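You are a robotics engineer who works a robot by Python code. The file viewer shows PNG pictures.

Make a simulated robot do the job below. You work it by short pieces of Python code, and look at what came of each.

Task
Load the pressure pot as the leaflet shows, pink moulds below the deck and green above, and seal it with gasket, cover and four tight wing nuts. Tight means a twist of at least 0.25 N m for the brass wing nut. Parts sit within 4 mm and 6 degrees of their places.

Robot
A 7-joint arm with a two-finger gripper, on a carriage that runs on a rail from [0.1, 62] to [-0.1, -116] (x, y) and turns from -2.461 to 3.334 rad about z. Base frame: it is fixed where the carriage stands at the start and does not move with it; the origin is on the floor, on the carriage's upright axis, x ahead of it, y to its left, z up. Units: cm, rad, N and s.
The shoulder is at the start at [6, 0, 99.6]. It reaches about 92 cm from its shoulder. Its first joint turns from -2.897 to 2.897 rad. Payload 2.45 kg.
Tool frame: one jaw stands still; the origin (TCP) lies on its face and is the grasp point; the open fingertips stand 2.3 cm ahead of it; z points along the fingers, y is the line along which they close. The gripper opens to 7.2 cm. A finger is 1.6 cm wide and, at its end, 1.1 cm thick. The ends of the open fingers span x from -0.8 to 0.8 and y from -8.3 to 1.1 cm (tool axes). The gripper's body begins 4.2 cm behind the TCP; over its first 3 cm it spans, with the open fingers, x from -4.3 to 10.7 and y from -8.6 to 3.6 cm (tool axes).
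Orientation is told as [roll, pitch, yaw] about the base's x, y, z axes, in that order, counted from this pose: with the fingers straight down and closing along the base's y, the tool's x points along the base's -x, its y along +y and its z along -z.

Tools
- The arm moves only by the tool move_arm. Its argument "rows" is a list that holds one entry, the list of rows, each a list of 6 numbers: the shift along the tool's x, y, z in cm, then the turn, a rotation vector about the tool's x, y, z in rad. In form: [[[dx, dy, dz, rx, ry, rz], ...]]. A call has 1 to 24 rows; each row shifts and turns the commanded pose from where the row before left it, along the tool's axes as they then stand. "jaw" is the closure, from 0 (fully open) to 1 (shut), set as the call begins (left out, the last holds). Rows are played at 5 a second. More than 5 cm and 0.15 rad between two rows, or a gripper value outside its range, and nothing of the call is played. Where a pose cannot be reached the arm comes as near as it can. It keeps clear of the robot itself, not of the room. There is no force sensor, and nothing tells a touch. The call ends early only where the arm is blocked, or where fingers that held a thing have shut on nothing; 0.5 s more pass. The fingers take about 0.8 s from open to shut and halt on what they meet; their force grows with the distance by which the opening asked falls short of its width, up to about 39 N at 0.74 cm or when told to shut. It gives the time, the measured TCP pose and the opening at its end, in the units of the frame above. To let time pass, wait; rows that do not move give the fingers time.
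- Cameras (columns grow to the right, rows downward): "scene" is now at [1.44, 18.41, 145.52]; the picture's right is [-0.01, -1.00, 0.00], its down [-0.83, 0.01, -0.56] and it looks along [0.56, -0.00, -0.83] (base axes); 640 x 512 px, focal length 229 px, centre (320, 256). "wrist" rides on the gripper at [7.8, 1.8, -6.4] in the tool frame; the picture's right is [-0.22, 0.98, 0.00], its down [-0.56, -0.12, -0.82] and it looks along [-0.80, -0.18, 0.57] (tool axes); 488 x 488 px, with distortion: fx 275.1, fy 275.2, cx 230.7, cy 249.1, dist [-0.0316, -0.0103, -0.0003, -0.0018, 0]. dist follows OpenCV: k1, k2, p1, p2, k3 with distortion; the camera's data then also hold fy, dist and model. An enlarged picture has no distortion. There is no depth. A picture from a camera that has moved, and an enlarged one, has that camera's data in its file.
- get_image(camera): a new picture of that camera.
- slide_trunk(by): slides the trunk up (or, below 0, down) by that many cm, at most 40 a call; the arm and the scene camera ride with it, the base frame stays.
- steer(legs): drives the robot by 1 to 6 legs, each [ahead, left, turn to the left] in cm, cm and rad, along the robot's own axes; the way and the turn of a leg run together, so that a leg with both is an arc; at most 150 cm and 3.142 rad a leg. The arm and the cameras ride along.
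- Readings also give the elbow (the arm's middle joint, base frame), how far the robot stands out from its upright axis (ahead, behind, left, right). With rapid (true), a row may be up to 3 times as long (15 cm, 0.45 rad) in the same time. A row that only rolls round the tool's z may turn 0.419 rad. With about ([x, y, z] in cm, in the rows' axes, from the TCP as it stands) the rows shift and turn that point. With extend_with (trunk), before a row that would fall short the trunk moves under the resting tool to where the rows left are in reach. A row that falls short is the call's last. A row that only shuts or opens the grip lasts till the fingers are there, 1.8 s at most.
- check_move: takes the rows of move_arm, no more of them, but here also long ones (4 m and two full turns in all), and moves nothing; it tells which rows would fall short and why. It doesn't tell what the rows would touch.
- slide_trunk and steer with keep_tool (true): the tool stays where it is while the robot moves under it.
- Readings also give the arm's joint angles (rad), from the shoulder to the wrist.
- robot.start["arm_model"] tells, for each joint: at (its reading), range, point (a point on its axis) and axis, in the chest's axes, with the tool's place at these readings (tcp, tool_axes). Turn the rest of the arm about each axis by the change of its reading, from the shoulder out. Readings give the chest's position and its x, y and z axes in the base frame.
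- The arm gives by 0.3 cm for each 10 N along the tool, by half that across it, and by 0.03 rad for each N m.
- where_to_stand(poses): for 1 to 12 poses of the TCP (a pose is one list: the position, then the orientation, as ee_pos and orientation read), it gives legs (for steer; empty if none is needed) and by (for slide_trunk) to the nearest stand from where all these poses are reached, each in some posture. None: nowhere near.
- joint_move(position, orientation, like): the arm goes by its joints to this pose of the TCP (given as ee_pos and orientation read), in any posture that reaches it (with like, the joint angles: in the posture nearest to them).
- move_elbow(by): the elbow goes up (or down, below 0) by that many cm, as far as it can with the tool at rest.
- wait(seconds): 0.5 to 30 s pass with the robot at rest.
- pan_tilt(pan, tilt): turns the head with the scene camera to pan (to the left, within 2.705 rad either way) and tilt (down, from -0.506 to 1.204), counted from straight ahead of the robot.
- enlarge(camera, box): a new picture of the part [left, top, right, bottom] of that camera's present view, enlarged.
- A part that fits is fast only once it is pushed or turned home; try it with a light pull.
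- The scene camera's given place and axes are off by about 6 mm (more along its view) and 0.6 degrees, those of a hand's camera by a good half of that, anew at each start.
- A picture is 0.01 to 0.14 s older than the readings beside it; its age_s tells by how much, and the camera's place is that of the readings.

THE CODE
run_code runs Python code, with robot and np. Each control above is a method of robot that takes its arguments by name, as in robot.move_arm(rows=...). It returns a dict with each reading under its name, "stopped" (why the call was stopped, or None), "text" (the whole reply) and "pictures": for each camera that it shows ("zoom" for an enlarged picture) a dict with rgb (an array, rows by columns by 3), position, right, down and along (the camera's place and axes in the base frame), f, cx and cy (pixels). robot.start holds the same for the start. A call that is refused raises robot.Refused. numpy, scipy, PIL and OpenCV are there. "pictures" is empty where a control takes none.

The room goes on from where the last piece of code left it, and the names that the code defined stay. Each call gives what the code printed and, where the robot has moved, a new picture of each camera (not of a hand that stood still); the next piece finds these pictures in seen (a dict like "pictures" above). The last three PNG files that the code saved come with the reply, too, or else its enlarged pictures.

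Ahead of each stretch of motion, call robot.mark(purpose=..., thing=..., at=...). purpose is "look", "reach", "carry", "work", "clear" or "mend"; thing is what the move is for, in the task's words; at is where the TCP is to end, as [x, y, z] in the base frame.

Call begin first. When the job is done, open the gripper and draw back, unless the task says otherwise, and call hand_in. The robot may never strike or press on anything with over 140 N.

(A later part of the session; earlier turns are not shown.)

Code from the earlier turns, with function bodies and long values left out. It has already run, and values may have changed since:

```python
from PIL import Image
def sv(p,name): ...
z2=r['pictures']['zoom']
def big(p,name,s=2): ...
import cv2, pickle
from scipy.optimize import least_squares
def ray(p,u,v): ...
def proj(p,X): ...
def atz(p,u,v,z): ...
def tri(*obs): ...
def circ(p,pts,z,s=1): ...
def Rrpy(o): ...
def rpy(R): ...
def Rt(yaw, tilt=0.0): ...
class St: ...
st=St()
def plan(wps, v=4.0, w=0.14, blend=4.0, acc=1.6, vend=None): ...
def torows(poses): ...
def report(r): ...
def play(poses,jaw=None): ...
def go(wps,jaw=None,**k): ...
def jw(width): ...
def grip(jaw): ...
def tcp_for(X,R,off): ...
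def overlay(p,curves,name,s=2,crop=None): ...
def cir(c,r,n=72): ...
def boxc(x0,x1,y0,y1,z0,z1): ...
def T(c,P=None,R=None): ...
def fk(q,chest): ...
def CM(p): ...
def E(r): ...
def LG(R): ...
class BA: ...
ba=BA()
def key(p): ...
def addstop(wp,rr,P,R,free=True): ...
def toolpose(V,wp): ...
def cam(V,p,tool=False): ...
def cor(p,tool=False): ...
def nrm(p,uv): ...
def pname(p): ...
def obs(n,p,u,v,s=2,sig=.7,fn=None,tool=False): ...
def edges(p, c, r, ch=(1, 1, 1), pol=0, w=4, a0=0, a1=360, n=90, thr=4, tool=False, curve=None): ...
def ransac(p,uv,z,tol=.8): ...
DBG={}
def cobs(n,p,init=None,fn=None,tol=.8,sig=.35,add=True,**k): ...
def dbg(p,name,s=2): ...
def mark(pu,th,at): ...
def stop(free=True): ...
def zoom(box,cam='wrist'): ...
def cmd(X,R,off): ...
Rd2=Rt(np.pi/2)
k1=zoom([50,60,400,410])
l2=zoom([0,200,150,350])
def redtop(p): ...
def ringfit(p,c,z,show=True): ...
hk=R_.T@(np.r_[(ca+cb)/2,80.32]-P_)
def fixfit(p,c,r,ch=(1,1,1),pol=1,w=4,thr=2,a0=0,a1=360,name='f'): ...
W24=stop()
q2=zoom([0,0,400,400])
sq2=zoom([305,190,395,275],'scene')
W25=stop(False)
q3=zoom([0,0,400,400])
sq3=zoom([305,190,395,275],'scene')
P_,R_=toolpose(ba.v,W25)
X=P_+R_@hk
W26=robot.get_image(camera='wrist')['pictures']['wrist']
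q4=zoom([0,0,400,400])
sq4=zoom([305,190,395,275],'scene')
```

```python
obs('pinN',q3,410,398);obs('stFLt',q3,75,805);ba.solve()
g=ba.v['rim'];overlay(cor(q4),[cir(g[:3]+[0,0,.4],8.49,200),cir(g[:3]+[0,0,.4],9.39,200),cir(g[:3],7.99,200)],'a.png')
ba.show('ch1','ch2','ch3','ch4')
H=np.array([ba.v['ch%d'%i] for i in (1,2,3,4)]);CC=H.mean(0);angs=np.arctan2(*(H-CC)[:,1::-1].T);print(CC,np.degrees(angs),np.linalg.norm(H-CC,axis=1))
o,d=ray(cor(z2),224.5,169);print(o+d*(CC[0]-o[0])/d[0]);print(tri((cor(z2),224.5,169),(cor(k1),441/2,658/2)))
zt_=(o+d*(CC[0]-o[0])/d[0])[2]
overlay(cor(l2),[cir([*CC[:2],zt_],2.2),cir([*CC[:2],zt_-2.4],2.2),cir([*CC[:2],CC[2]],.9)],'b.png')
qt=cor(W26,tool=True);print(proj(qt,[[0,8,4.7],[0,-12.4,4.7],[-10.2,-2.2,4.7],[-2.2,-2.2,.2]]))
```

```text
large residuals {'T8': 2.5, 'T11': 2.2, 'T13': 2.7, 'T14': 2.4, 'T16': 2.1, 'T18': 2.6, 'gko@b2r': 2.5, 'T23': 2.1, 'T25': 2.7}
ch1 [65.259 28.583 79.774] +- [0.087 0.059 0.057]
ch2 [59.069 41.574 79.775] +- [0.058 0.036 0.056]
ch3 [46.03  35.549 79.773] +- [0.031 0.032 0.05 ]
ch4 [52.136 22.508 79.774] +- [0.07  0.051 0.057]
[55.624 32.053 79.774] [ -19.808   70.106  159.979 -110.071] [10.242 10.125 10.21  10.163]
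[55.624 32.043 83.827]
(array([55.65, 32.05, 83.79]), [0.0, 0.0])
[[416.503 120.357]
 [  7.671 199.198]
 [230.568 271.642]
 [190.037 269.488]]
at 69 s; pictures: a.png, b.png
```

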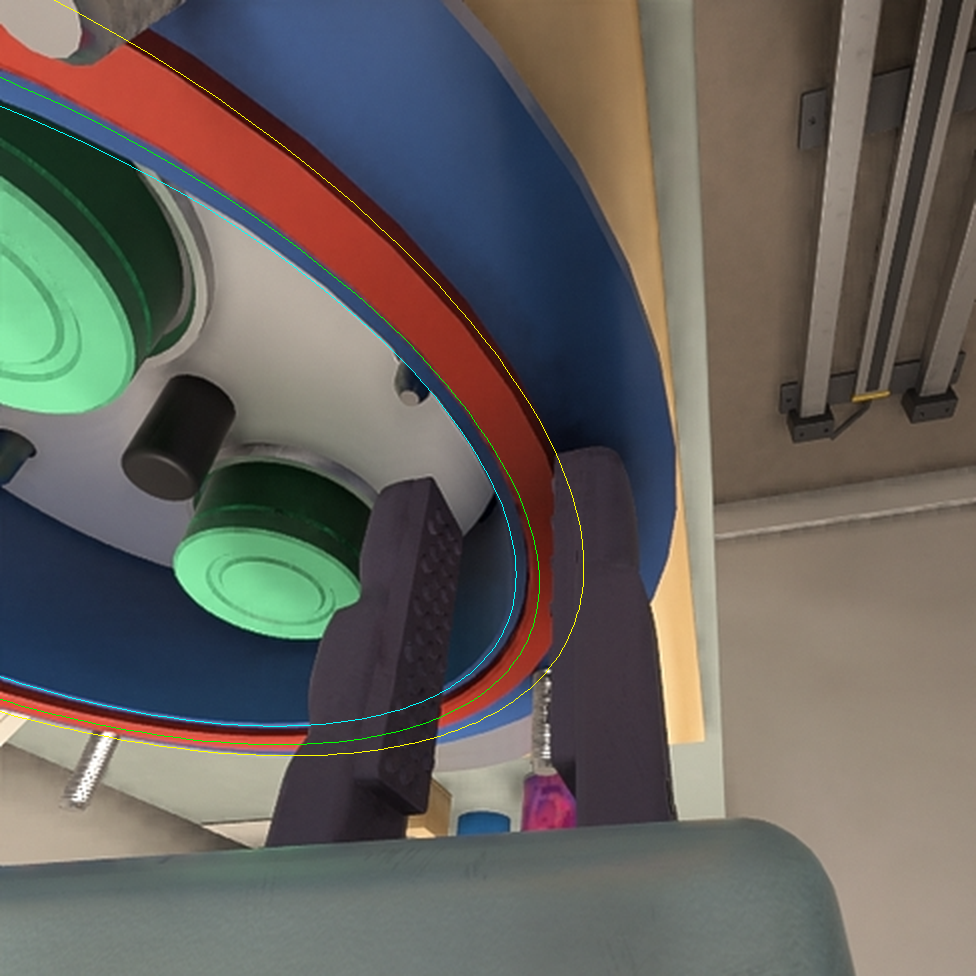

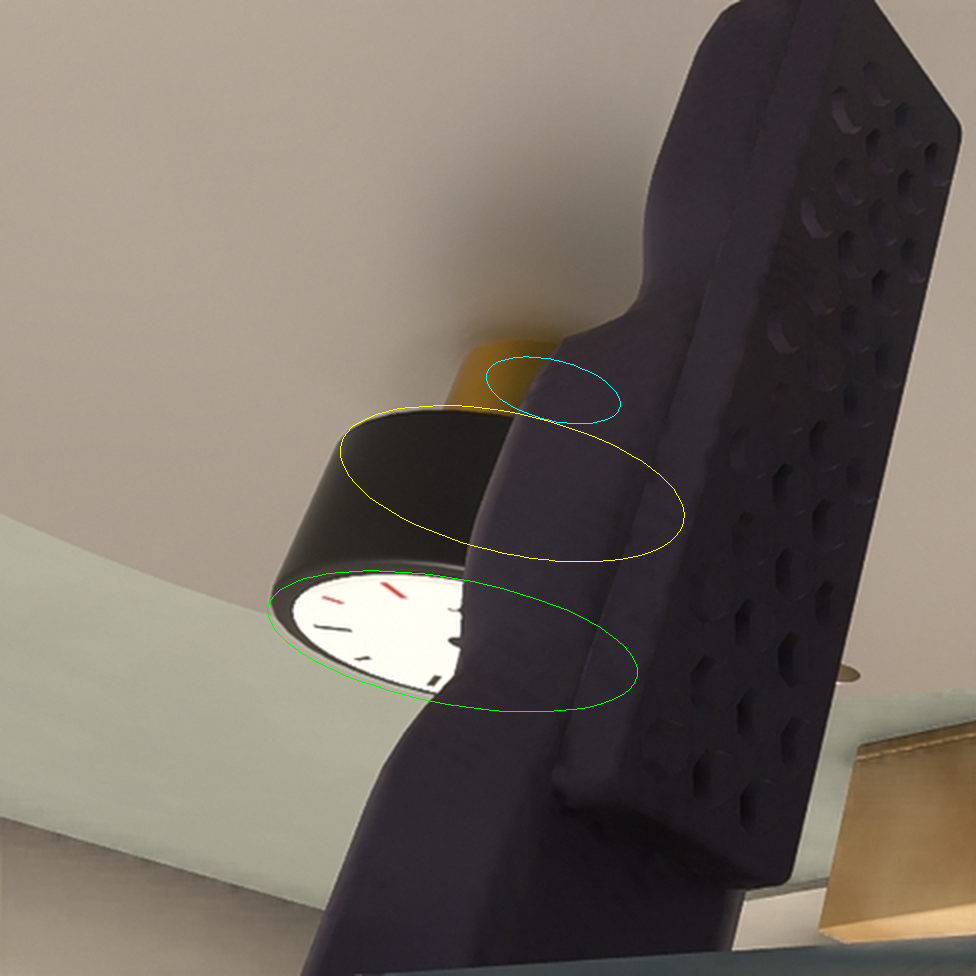

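```python
q5=zoom([120,120,260,260]);q6=zoom([0,0,160,160]);q7=zoom([0,190,240,350]);big(q5,'b.png');sq5=zoom([325,235,375,265],'scene');big(sq5,'c.png')
print(key(W26),key(W25))
def blue(p):
    a=p['rgb'].astype(float);q=dict(p);m=a[...,2]-.5*a[...,0]-.5*a[...,1]+100;q['rgb']=np.stack([m]*3,-1);return q
q4b=blue(q4)
cobs('rimn',q4b,fn=lambda V:V['rim'],pol=1,w=6,thr=4,a0=178,a1=232,tol=1.5);cobs('rim',q4,pol=1,w=5,thr=2,a0=0,a1=175,tol=1.2)
obs('pinN',q4,410,398);obs('stFLt',q4,75,805);obs('stNRt',q4,38,16,sig=2)
ba.solve()
def ring3d(pics,c):
    x=np.r_[c,0,0]
    for it in range(3):
        D=[]
        for p in pics:
            pr=redtop(p);q=cor(p);U=[]
            for r_,pol in ((9.385,-1),(8.485,1)):
                uv=edges(pr,x[:3],r_,pol=pol,w=7 if it==0 else 4,n=240,thr=8,curve=lambda X:X+np.outer((X[:,:2]-x[:2])@x[3:],[0,0,1]));U+=list(uv)
                D+=[(*ray(q,u,v),r_) for u,v in uv]
            DBG.setdefault(id(p),{})['g']=np.array(U)
        O=np.array([d[0] for d in D]);Dd=np.array([d[1] for d in D]);Rr=np.array([d[2] for d in D])
        def f(x):
            n=np.r_[-x[3:],1];t=((x[:3]-O)@n)/(Dd@n);return np.linalg.norm(O+Dd*t[:,None]-x[:3],axis=1)-Rr
        s=least_squares(f,x,loss='cauchy',f_scale=.03);x=s.x
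    print(x,np.median(np.abs(s.fun)),'near z',x[2]-9*x[3],'far z',x[2]+9*x[3]);return x
ring3d([q4,sq4],[48.55,8.9,89.13]);ring3d([q3,sq3],[48.55,8.9,89.23]);ba.show('rim');dbg(q4,'a.png')
```

```text
(np.float64(37.65), np.float64(0.95), np.float64(97.34)) (np.float64(37.66), np.float64(0.94), np.float64(97.34))
rimn q4b 87 / 88 [48.386  8.699] 7.822
rim q4 38 / 40 [48.5    8.859] 7.843
large residuals {'T8': 2.4, 'T11': 2.2, 'T13': 2.7, 'T14': 2.4, 'T16': 2.2, 'T18': 2.4, 'gko@b2r': 2.5, 'T25': 2.5, 'T26': 2.7, 'rim@q4': 2.6}
[48.653  8.915 88.928  0.005  0.004] 0.031999851608224716 near z 88.88620038106097 far z 88.96907698552079
[48.611  8.898 89.199  0.006  0.004] 0.03027189900860705 near z 89.1416485981385 far z 89.25642039477354
rim [48.521  8.88  88.718  7.978] +- [0.014 0.016 0.042 0.009]
at 69 s; pictures: b.png, c.png, a.png
```

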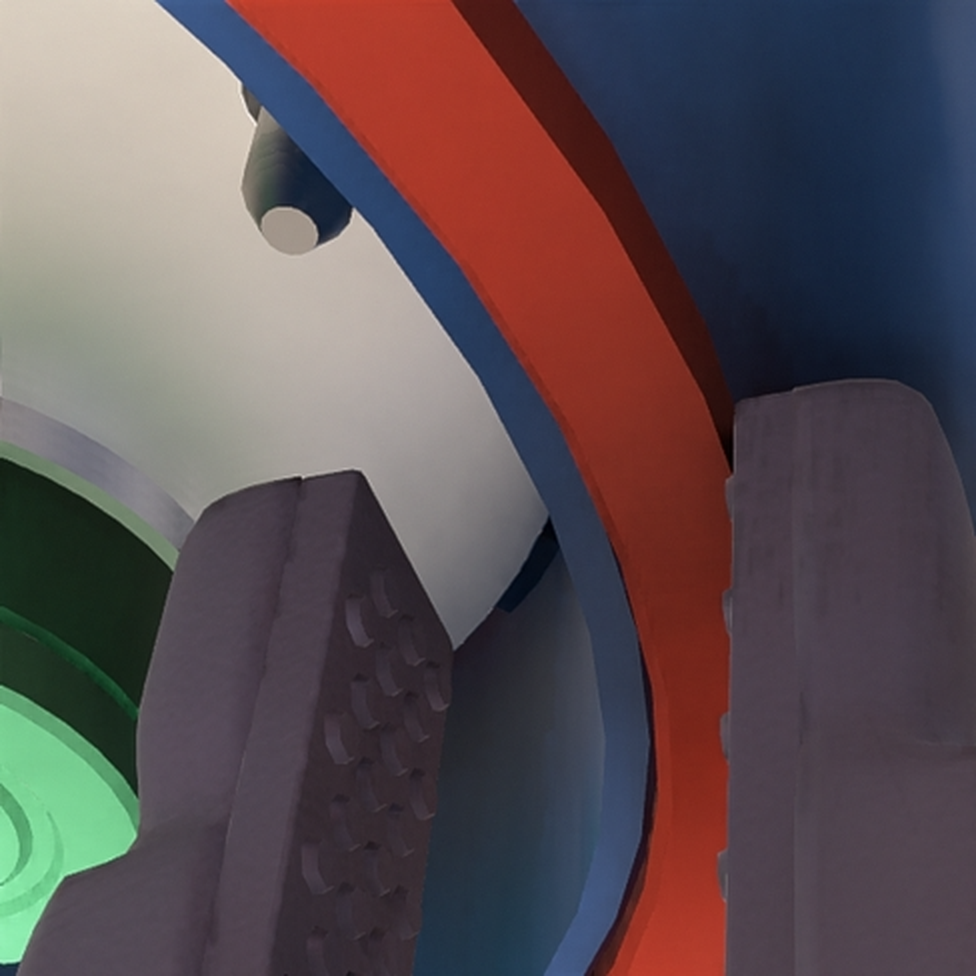

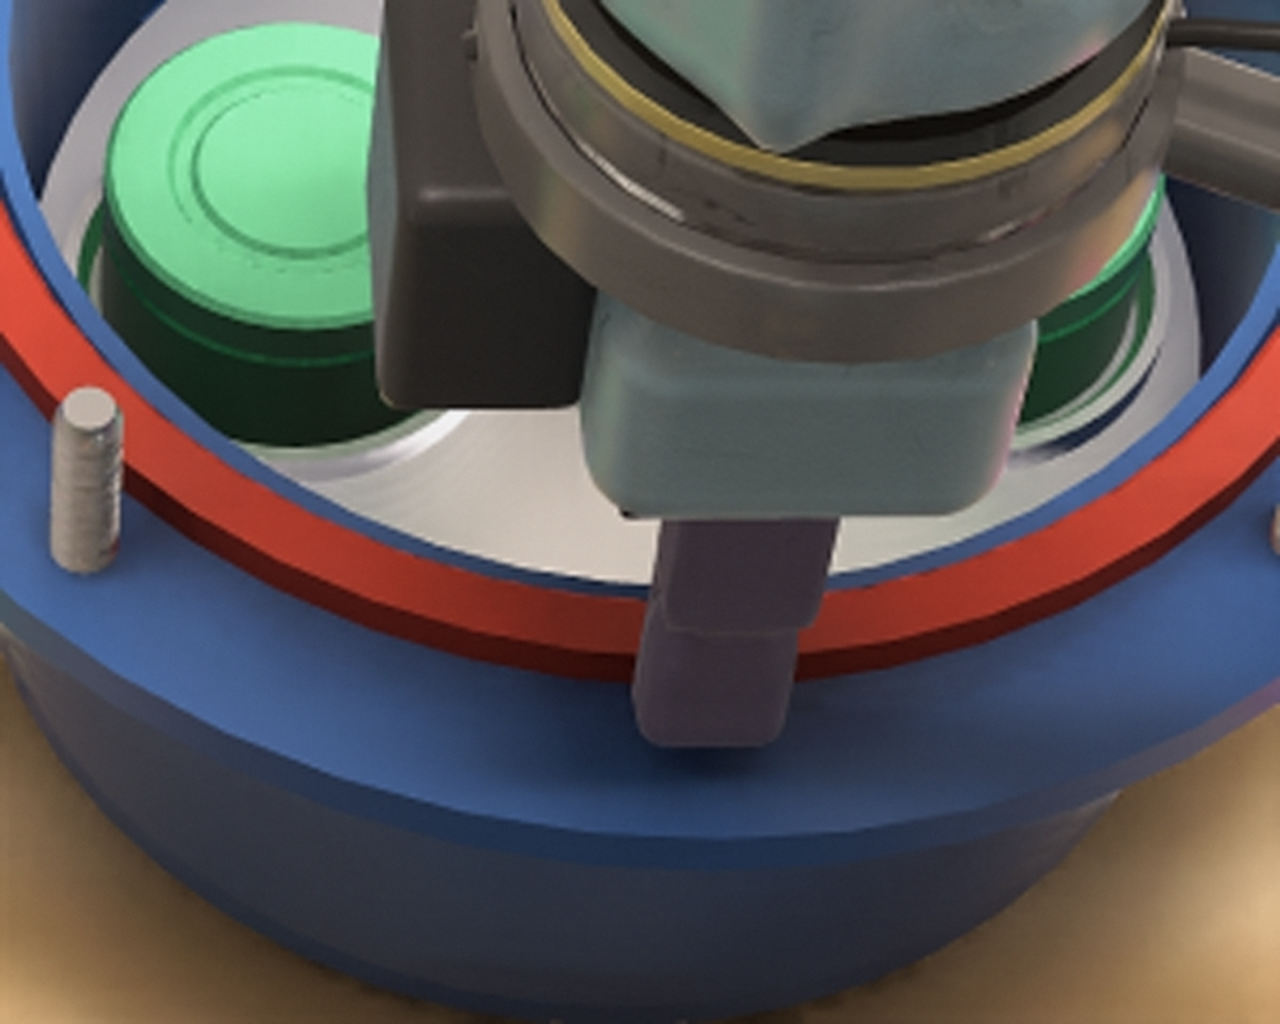

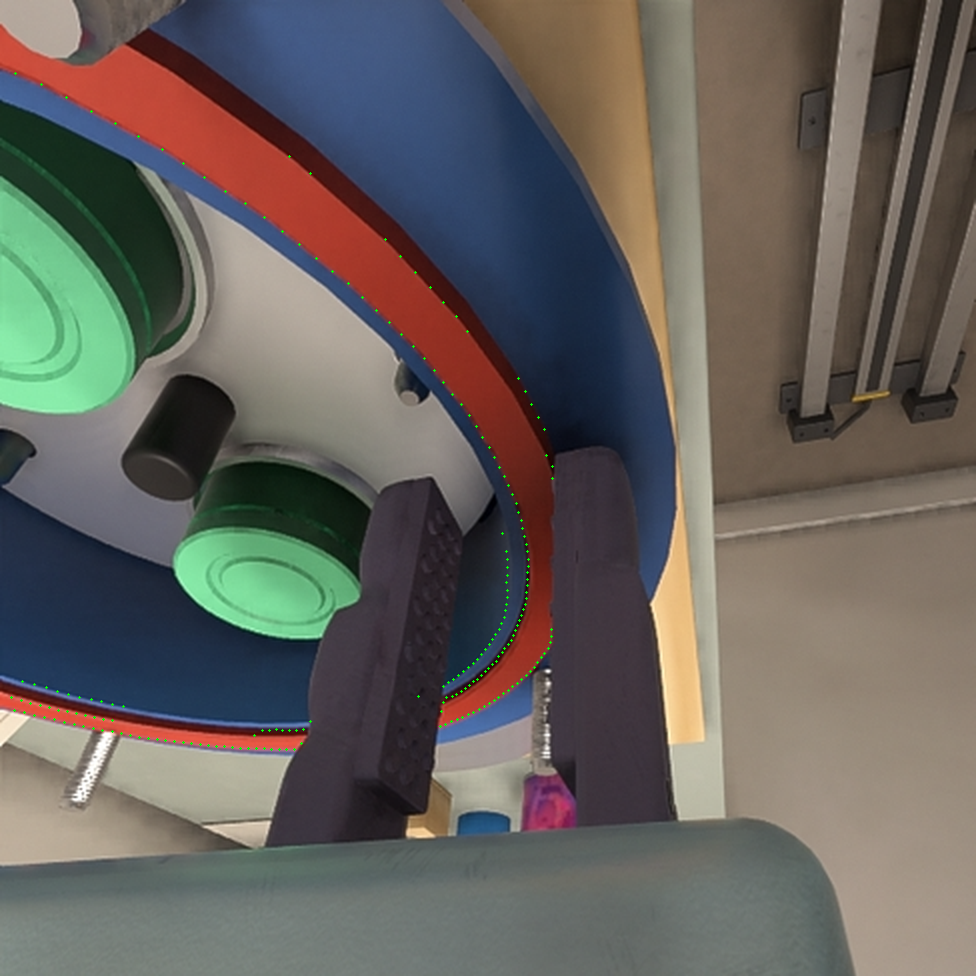

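```python
for k in ('rimn@q4b','rim@q4'): ba.terms.pop(k)
ba.solve()
H=np.array([ba.v['ch%d'%i] for i in (1,2,3,4)]);CC=H.mean(0)
qt=cor(W26,tool=True)
for psi in (.85,.9,.95,1.0,1.5,1.55,1.6):
    Rc=Rt(psi);P=tcp_for([*CC[:2],81.7],Rc,[0,-2.15,2.3]);print(psi,proj(qt,(H-P)@Rc).round(0).tolist())
```

```text
large residuals {'T8': 2.5, 'T11': 2.2, 'T13': 2.6, 'T14': 2.4, 'T16': 2.1, 'T18': 2.3, 'gko@b2r': 2.6, 'T25': 2.5, 'T26': 2.2}
0.85 [[63.0, 244.0], [280.0, 266.0], [433.0, 24.0], [-37.0, -38.0]]
0.9 [[55.0, 240.0], [273.0, 268.0], [435.0, 40.0], [-23.0, -44.0]]
0.95 [[47.0, 235.0], [267.0, 270.0], [435.0, 55.0], [-8.0, -49.0]]
1.0 [[39.0, 231.0], [260.0, 271.0], [434.0, 70.0], [8.0, -52.0]]
1.5 [[-39.0, 163.0], [194.0, 278.0], [396.0, 181.0], [168.0, -105.0]]
1.55 [[-46.0, 154.0], [188.0, 278.0], [390.0, 189.0], [185.0, -116.0]]
1.6 [[-53.0, 145.0], [181.0, 277.0], [384.0, 196.0], [204.0, -125.0]]
at 69 s; pictures: none, as the robot has not moved
```

```python
Rc=Rt(.85);Pg=cmd([*CC[:2],81.7],Rc,[0,-2.22,2.3]);P0=st.P.copy()
mark('reach','cover',Pg)
go([(P0+[-.35,0,.25],Rd2,.5),(P0+[-.35,0,5.5],Rd2),(np.r_[(Pg+Rc@[0,.5,0])[:2],P0[2]+5.5],Rc),(Pg+Rc@[0,.5,0]+[0,0,4],Rc)],jaw=jw(5.6),blend=2.5)
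W27=stop();r1=zoom([0,0,400,400]);big(r1,'a.png');sr1=zoom([245,185,395,285],'scene');big(sr1,'b.png')
```

```text
t 72.6 stop None pos [53.57, 33.7, 87.93] err [ 0.064 -0.186 -0.121] rot err [0.003 0.003 0.   ] w 5.64 q [-0.358, 0.845, 0.431, 1.508, -0.691, 1.028, -0.197] chest [-0.08, -0.02, 99.57]
at 73 s; pictures: scene, wrist, a.png, b.png
```

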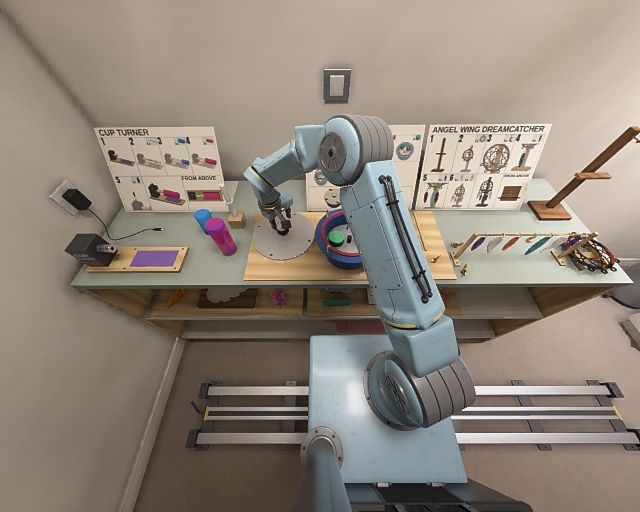

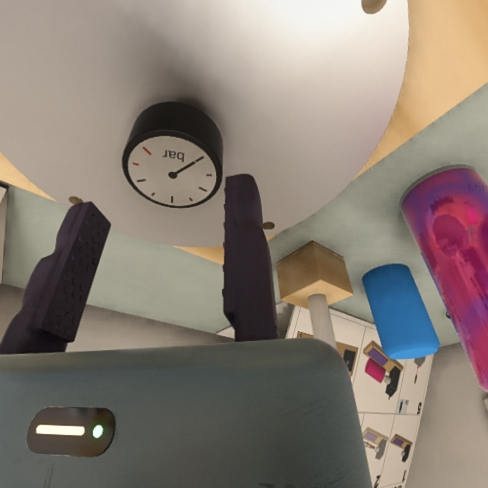

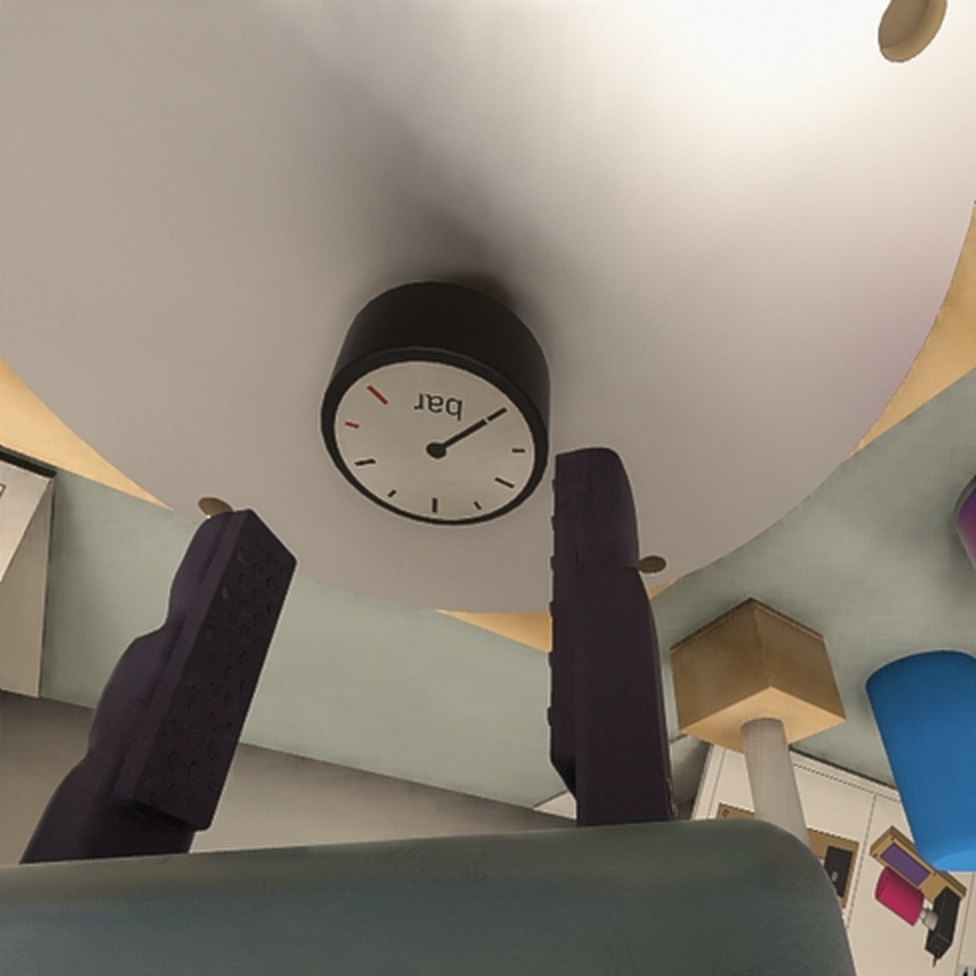

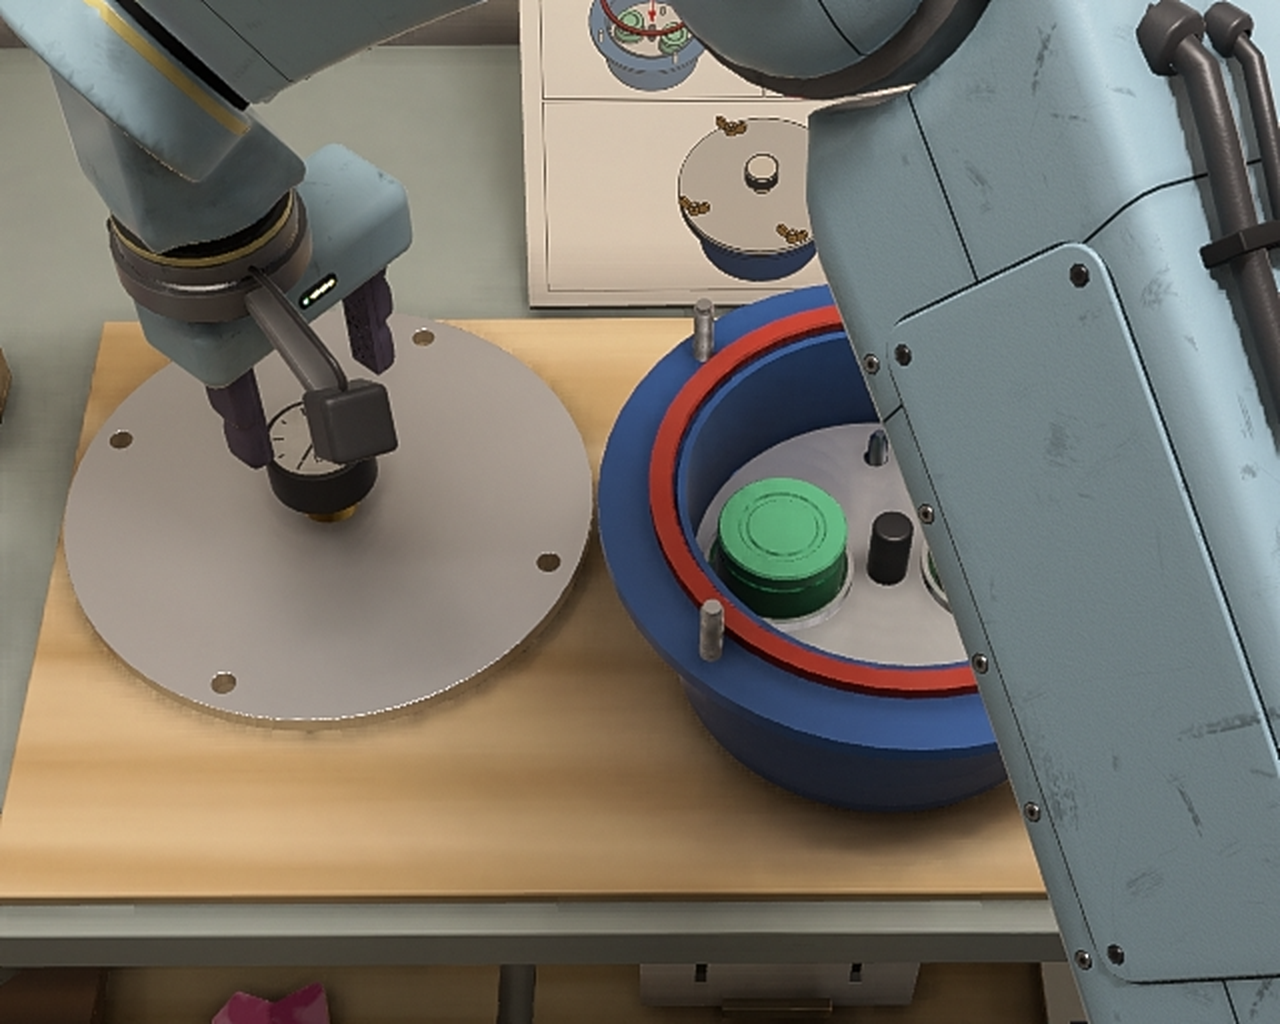

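```python
ba.var('dial',[55.63,32.05,83.82]);obs('dial',z2,224.5,169,1);obs('dial',k1,441,658);obs('dial',r1,436,450.5)
obs('ch2',r1,651,564.5);obs('ch3',r1,912.5,23,sig=1.2)
ba.terms['dialc']=lambda V:(V['dial'][:2]-(V['ch1']+V['ch2']+V['ch3']+V['ch4'])[:2]/4)/.01
ba.solve();ba.show('dial','ch1','ch2','ch3','ch4','wm')
P_,R_=toolpose(ba.v,W27);e=P_-st.P;print(e)
print(circ(cor(r1),[(321,418),(548,455),(447,526),(360,492),(525,501)],83.7,2))
Pg=tcp_for([*ba.v['dial'][:2],81.65],Rc,[0,-2.18,2.3])-e
mark('reach','cover',Pg)
go([(Pg+Rc@[0,.35,0]+[0,0,.6],Rc,1.3),(Pg,Rc,.6)],blend=.4)
grip(1)
W28=stop();r2=zoom([20,200,110,290]);r3=zoom([240,220,330,310]);r4=zoom([390,0,480,90])
def strip(ps,name,s=1):
    ims=[Image.fromarray(p['rgb'].astype('uint8')) for p in ps];W=Image.new('RGB',(sum(i.width for i in ims),max(i.height for i in ims)));x=0
    for i in ims: W.paste(i,(x,0));x+=i.width
    W.resize((int(W.width*s),int(W.height*s)),Image.LANCZOS).save(name)
strip([r2,r3,r4],'a.png');sr2=zoom([240,195,330,270],'scene');big(sr2,'b.png')
```

```text
large residuals {'T8': 2.4, 'T11': 2.2, 'T13': 2.6, 'T14': 2.5, 'T16': 2.1, 'T18': 2.4, 'gko@b2r': 2.5, 'T25': 2.5, 'T26': 2.1, 'T27': 2.3}
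dial [55.644 32.055 83.791] +- [0.036 0.027 0.061]
ch1 [65.28  28.578 79.766] +- [0.079 0.054 0.054]
ch2 [59.092 41.58  79.767] +- [0.046 0.033 0.052]
ch3 [46.049 35.563 79.767] +- [0.026 0.028 0.048]
ch4 [52.151 22.502 79.766] +- [0.065 0.048 0.054]
wm [-0.314  0.015  0.394  0.     0.004  0.003] +- [0.016 0.016 0.039 0.001 0.001 0.001]
[ 0.058 -0.181 -0.142]
(array([55.65, 32.08]), np.float64(2.28), np.float64(0.01))
t 73.8 stop None pos [53.95, 33.6, 84.08] err [ 0.002 -0.074 -0.012] rot err [0.003 0.004 0.   ] w 5.64 q [-0.365, 0.908, 0.41, 1.51, -0.695, 0.955, -0.166] chest [-0.08, -0.01, 99.57]
t 74.9 stop None pos [53.97, 33.59, 84.07] err [ 0.022 -0.084 -0.022] rot err [0.003 0.004 0.   ] w 4.52 q [-0.363, 0.908, 0.41, 1.51, -0.693, 0.955, -0.166] chest [-0.07, -0.02, 99.56]
at 75 s; pictures: scene, wrist, a.png, b.png
```

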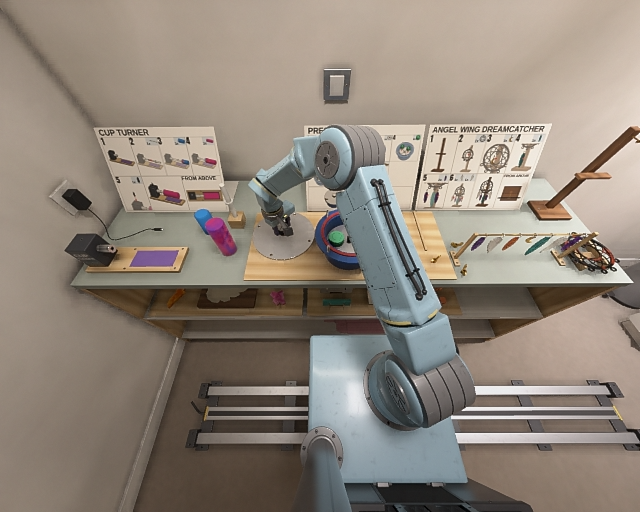

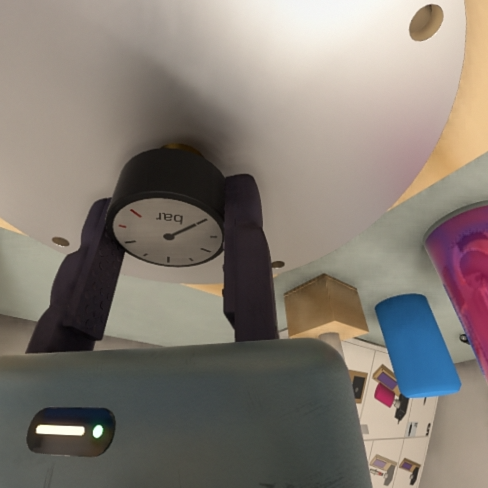

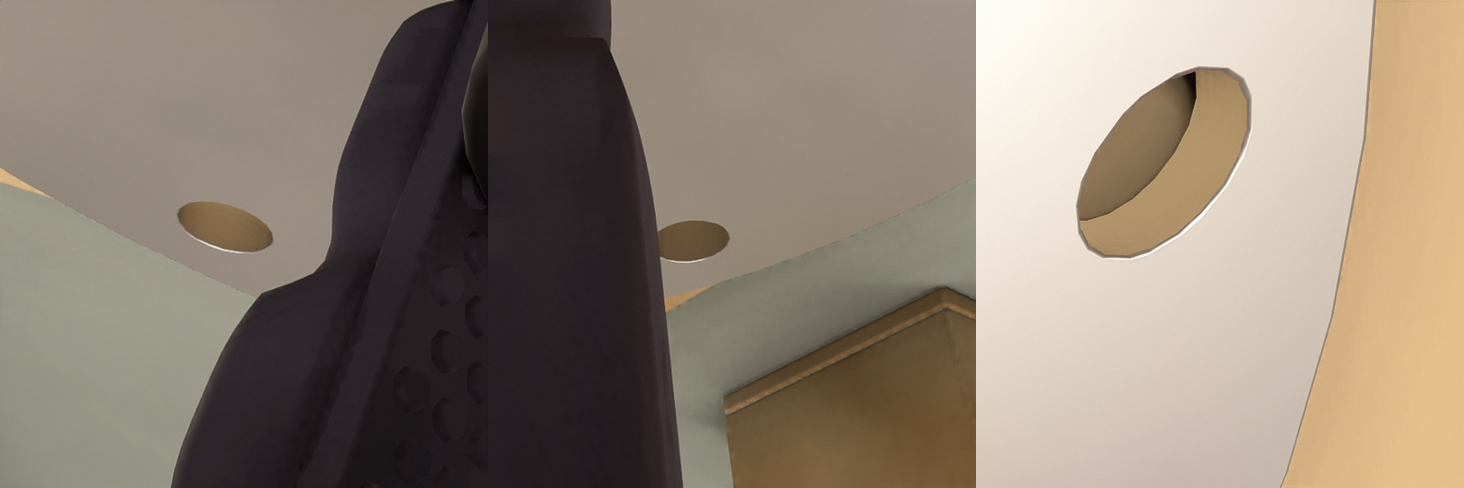

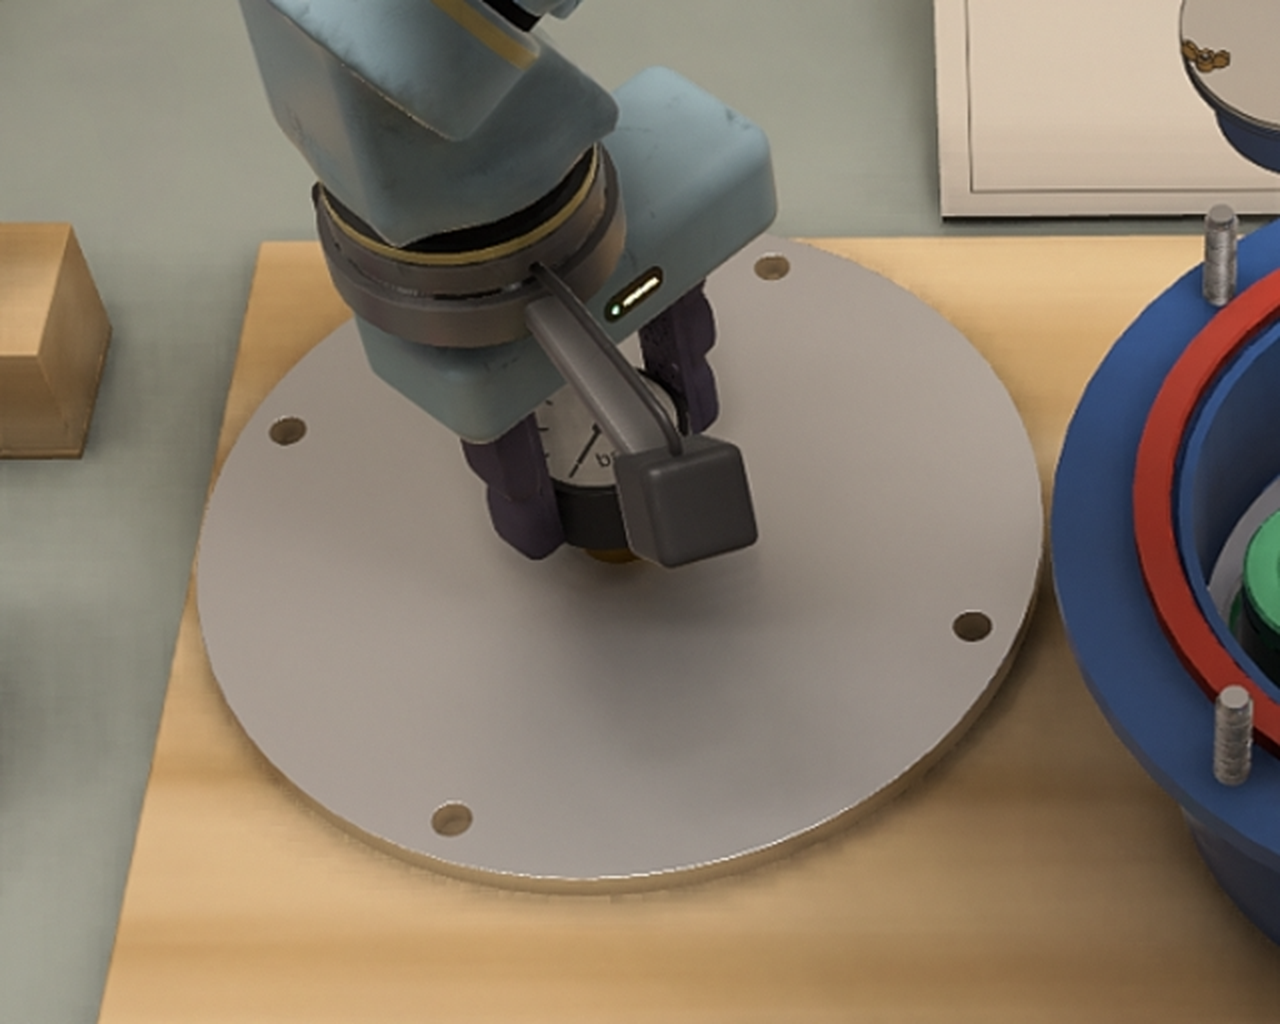

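```python
ba.var('cvh',[55.64,32.05,np.radians(-20)]);ba.var('SR',[10.2],.1)
def hole(V,i): a=V['cvh'][2]+i*np.pi/2;return np.r_[V['cvh'][:2]+V['SR'][0]*np.array([np.cos(a),np.sin(a)]),V['cv'][2]]
obs('hh1',r2,225.5,227.5,1,fn=lambda V:hole(V,0));obs('hh2',r3,691-488,241.5,1,fn=lambda V:hole(V,1),sig=1.5);obs('hh3',r4,1163.5-976,164.5,1,fn=lambda V:hole(V,2),sig=1.5)
# studs form a square round the pot's axis
ba.var('pa',[0.],.02)
STN=['stFLt','stNLt','stNRt','stFRt']
for i,n in enumerate(STN):
    ba.terms[n+'sq']=lambda V,i=i,n=n:(V[n][:2]-V['rim'][:2]-V['SR'][0]*np.array([np.cos(V['pa'][0]+np.pi/4+i*np.pi/2),np.sin(V['pa'][0]+np.pi/4+i*np.pi/2)]))/.005
for n,s_ in (('pinF',1),('pinN',-1)): ba.terms[n+'sq']=lambda V,n=n,s_=s_:np.array([(V[n][1]-V['rim'][1]-s_*5.8*V['pa'][0])/.005])
ba.solve();ba.show('cvh','SR','pa','rim','cv',*STN)
P_,R_=toolpose(ba.v,W28);HH=(np.array([hole(ba.v,i) for i in range(4)])-P_)@R_;hc=HH.mean(0);print(HH,hc)
print(circ(cor(r4),[(1078-976,218),(1250-976,105),(1210-976,68),(1115-976,258),(1130-976,115),(1205-976,208)],ba.v['cv'][2]))
for t in (.5,.6,.7,.8): print(t,[np.linalg.norm(atz(cor(r4),u-976,v,ba.v['cv'][2]-t)[:2]-hole(ba.v,2)[:2]).round(2) for u,v in [(1194,105),(1165,168),(1110,215)]])
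Rc2=Rt(.413);d=Rc2@(HH[0]-HH[2]);Rc2=Rt(.413+(-np.pi/4+ba.v['pa'][0]-np.arctan2(d[1],d[0]))-.001);print(rpy(Rc2))
Pp=cmd(np.r_[ba.v['rim'][:2],89.6],Rc2,hc)
mark('carry','cover',Pp)
go([(st.P+[0,0,.6],Rc,.8),(st.P+[-.1,.7,5],Rc),(np.r_[st.P[:2]+[-.1,.7],Pp[2]+5.5],Rc),(Pp+[0,0,5.5],Rc2),(Pp+[0,0,2.95],Rc2,1.2)],v=3,acc=1.,blend=2)
W29=stop(False);t1=[zoom([20,190,110,280]),zoom([240,210,330,300]),zoom([380,0,480,100])];strip(t1,'a.png');st1=zoom([305,190,395,275],'scene');big(st1,'b.png')
```

```text
large residuals {'pink@z3': 2.2, 'T8': 2.4, 'T11': 2.4, 'T13': 2.7, 'T14': 2.6, 'T16': 2.3, 'T18': 2.7, 'gko@b2r': 2.6, 'T25': 2.5}
cvh [55.699 32.03  -0.351] +- [0.041 0.039 0.001]
SR [10.188] +- [0.011]
pa [-0.002] +- [0.001]
rim [48.528  8.885 88.712  7.983] +- [0.013 0.014 0.041 0.008]
cv [56.2   32.2   79.719 11.6  ] +- [5.    5.    0.046 5.   ]
stFLt [55.746 16.078 91.157] +- [0.018 0.019 0.043]
stNLt [41.336 16.102 91.187] +- [0.016 0.018 0.042]
stNRt [41.313  1.696 91.218] +- [0.017 0.017 0.041]
stFRt [55.721  1.667 91.191] +- [0.018 0.019 0.042]
[[ -3.651 -11.761   4.328]
 [ -9.469   1.42    4.386]
 [  3.712   7.238   4.42 ]
 [  9.531  -5.943   4.361]] [ 0.031 -2.261  4.374]
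(array([46.15, 35.55]), np.float64(0.51), np.float64(0.02))
0.5 [np.float64(0.37), np.float64(0.35), np.float64(0.42)]
0.6 [np.float64(0.42), np.float64(0.41), np.float64(0.46)]
0.7 [np.float64(0.46), np.float64(0.48), np.float64(0.51)]
0.8 [np.float64(0.51), np.float64(0.54), np.float64(0.55)]
[0.    0.    0.413]
t 78.9 stop None pos [47.58, 11.04, 96.75] err [ 0.002  0.02  -0.227] rot err [ 0.003 -0.002  0.004] w 4.52 q [0.047, 0.387, 0.382, 2.026, -0.435, 0.887, -0.192] chest [0.03, 0.05, 99.7]
at 79 s; pictures: scene, wrist, a.png, b.png
```

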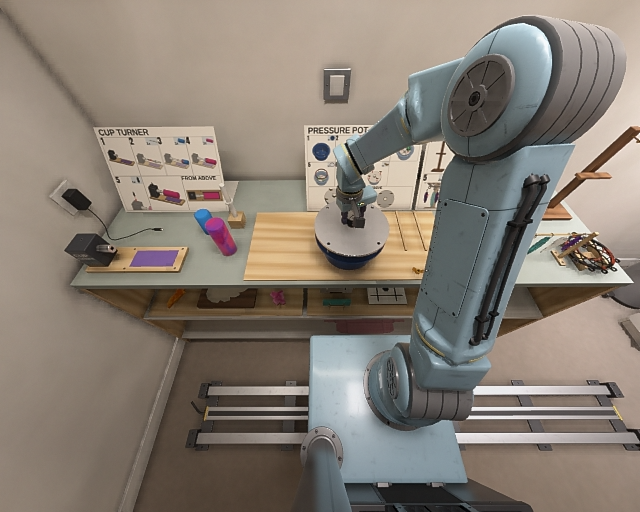

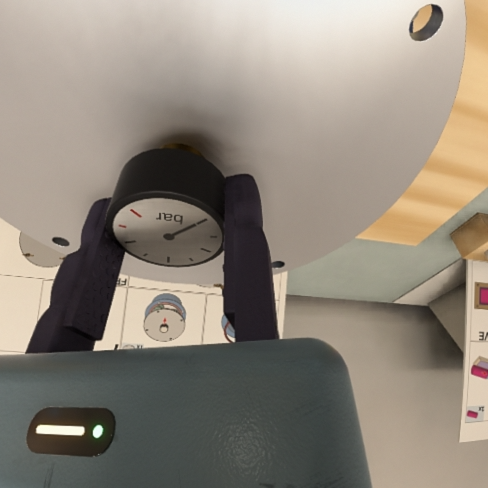

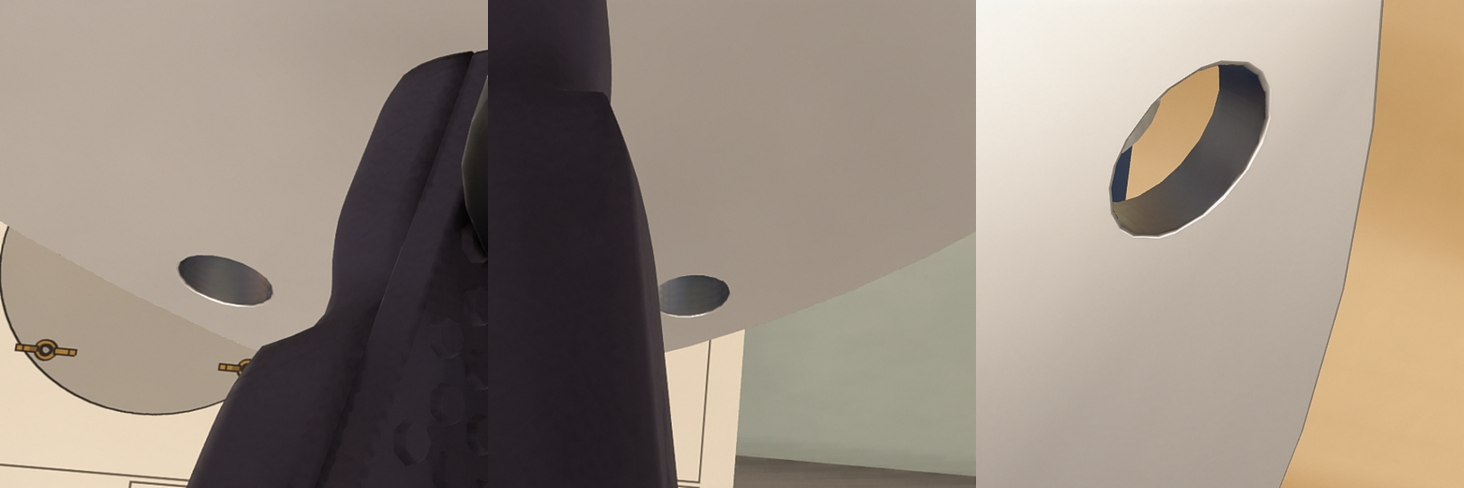

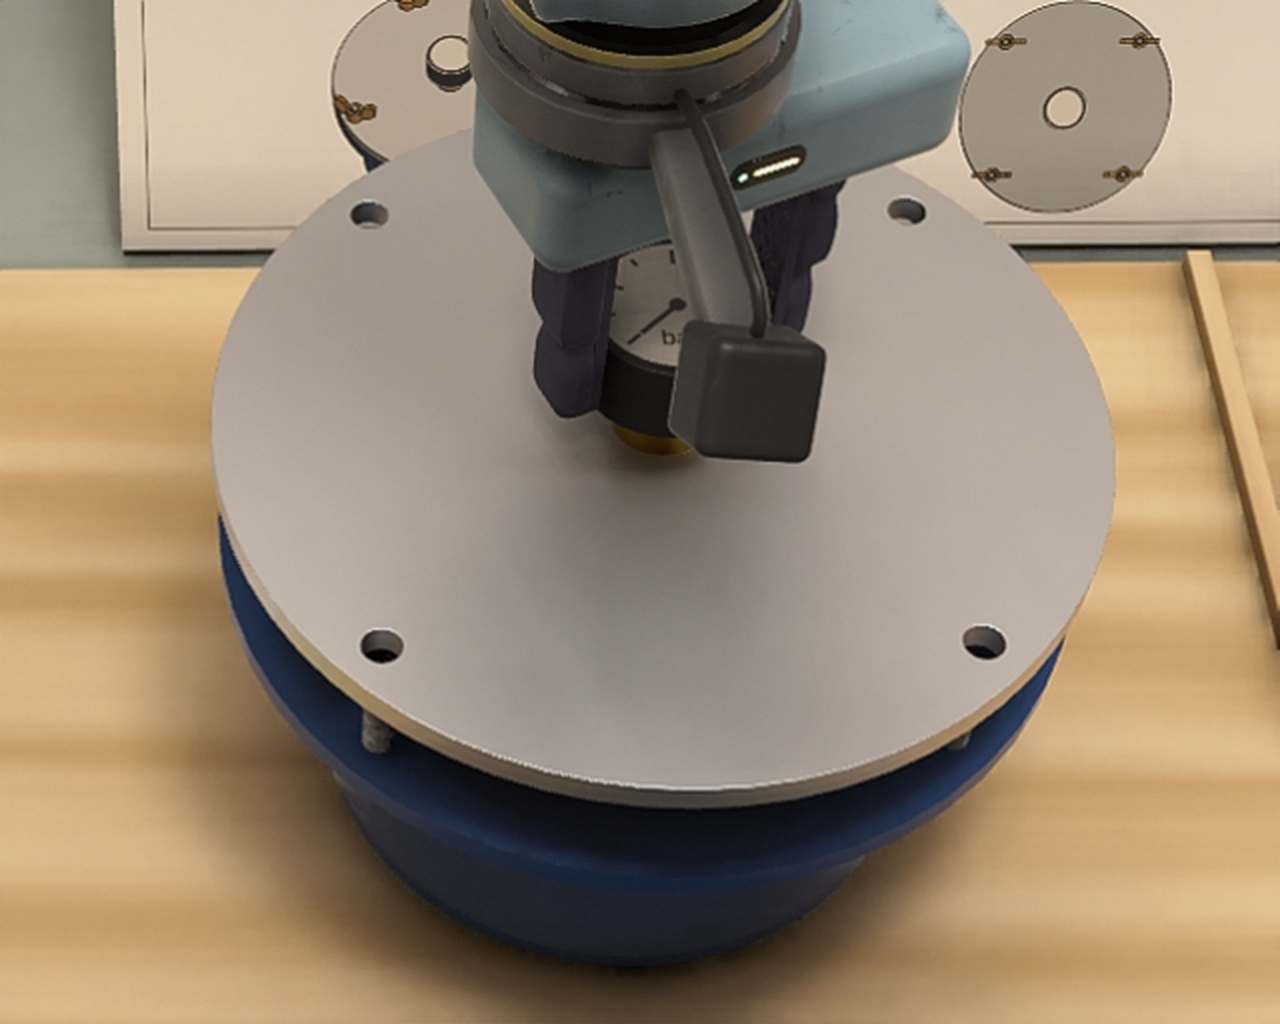

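```python
ba.solve();P_,R_=toolpose(ba.v,W29);Hw=HH@R_.T+P_;S=np.array([ba.v[n] for n in ('stFRt','stFLt','stNLt','stNRt')]);print(P_-st.P);print(Hw-S)
q=cor(st1);print(np.array([atz(q,u/2,v/2,h[2]) for (u,v),h in zip([(907,211),(369.5,214.5),(381.5,646),(984,642)],Hw)])-S)
print('ref',np.array([atz(cor(sq2),u/2,v/2,91.19) for (u,v) in [(368,248),(381,673),(973,670)]])-S[1:])
# static reference: slat corner, leaflet corner
for p in (sq2,st1): print(atz(cor(p),124/2,250/2,78),atz(cor(p),1064/2,107/2,86))
def shift(p1,p2,box):
    x0,y0,x1,y1=box;a=p1['rgb'][y0:y1,x0:x1].mean(2).astype(np.float32);b=p2['rgb'][y0:y1,x0:x1].mean(2).astype(np.float32)
    M=np.eye(2,3,dtype=np.float32);cv2.findTransformECC(a,b,M,cv2.MOTION_TRANSLATION,(3,100,1e-6),None,3);return M[:,2]
print(shift(sq2,st1,(40,90,100,150)),shift(sq2,st1,(575,100,640,200)))
print('stud edge via wrist',[np.linalg.norm(atz(cor(t1[2]),u-976,v,91.19)[:2]-S[2,:2]).round(2) for u,v in [(1158,104),(1148,128),(1128,148)]])
```

```text
large residuals {'pink@z3': 2.2, 'T8': 2.4, 'T11': 2.4, 'T13': 2.6, 'T14': 2.6, 'T16': 2.3, 'T18': 2.7, 'gko@b2r': 2.6, 'T25': 2.5}
[-0.057 -0.048 -0.212]
[[-0.093  0.037  1.242]
 [-0.128  0.035  1.259]
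 [-0.126  0.001  1.158]
 [-0.093 -0.002  1.143]]
[[0.019 0.035 1.242]
 [0.033 0.026 1.259]
 [0.042 0.019 1.158]
 [0.049 0.012 1.143]]
ref [[-0.025  0.039  0.035]
 [ 0.048 -0.001  0.005]
 [ 0.039  0.031 -0.027]]
[68.901 23.843 78.   ] [66.738 -5.75  86.   ]
[68.925 23.845 78.   ] [66.765 -5.741 86.   ]
[0.07  0.216] [0.199 0.24 ]
stud edge via wrist [np.float64(0.3), np.float64(0.26), np.float64(0.22)]
at 79 s; pictures: none, as the robot has not moved
```

```python
go([(st.P+[.02,-.01,-1.05],Rc2,.4)])
W30=stop(False);t2=[zoom([20,190,110,280]),zoom([240,210,330,300]),zoom([380,0,480,100])];strip(t2,'a.png');st2=zoom([305,190,395,275],'scene');big(st2,'b.png')
```

```text
t 80.0 stop None pos [47.62, 11.0, 95.79] err [ 0.022 -0.01  -0.137] rot err [ 0.003 -0.002  0.004] w 4.52 q [0.04, 0.407, 0.375, 2.037, -0.436, 0.855, -0.173] chest [0.03, 0.05, 99.7]
at 80 s; pictures: scene, wrist, a.png, b.png
```

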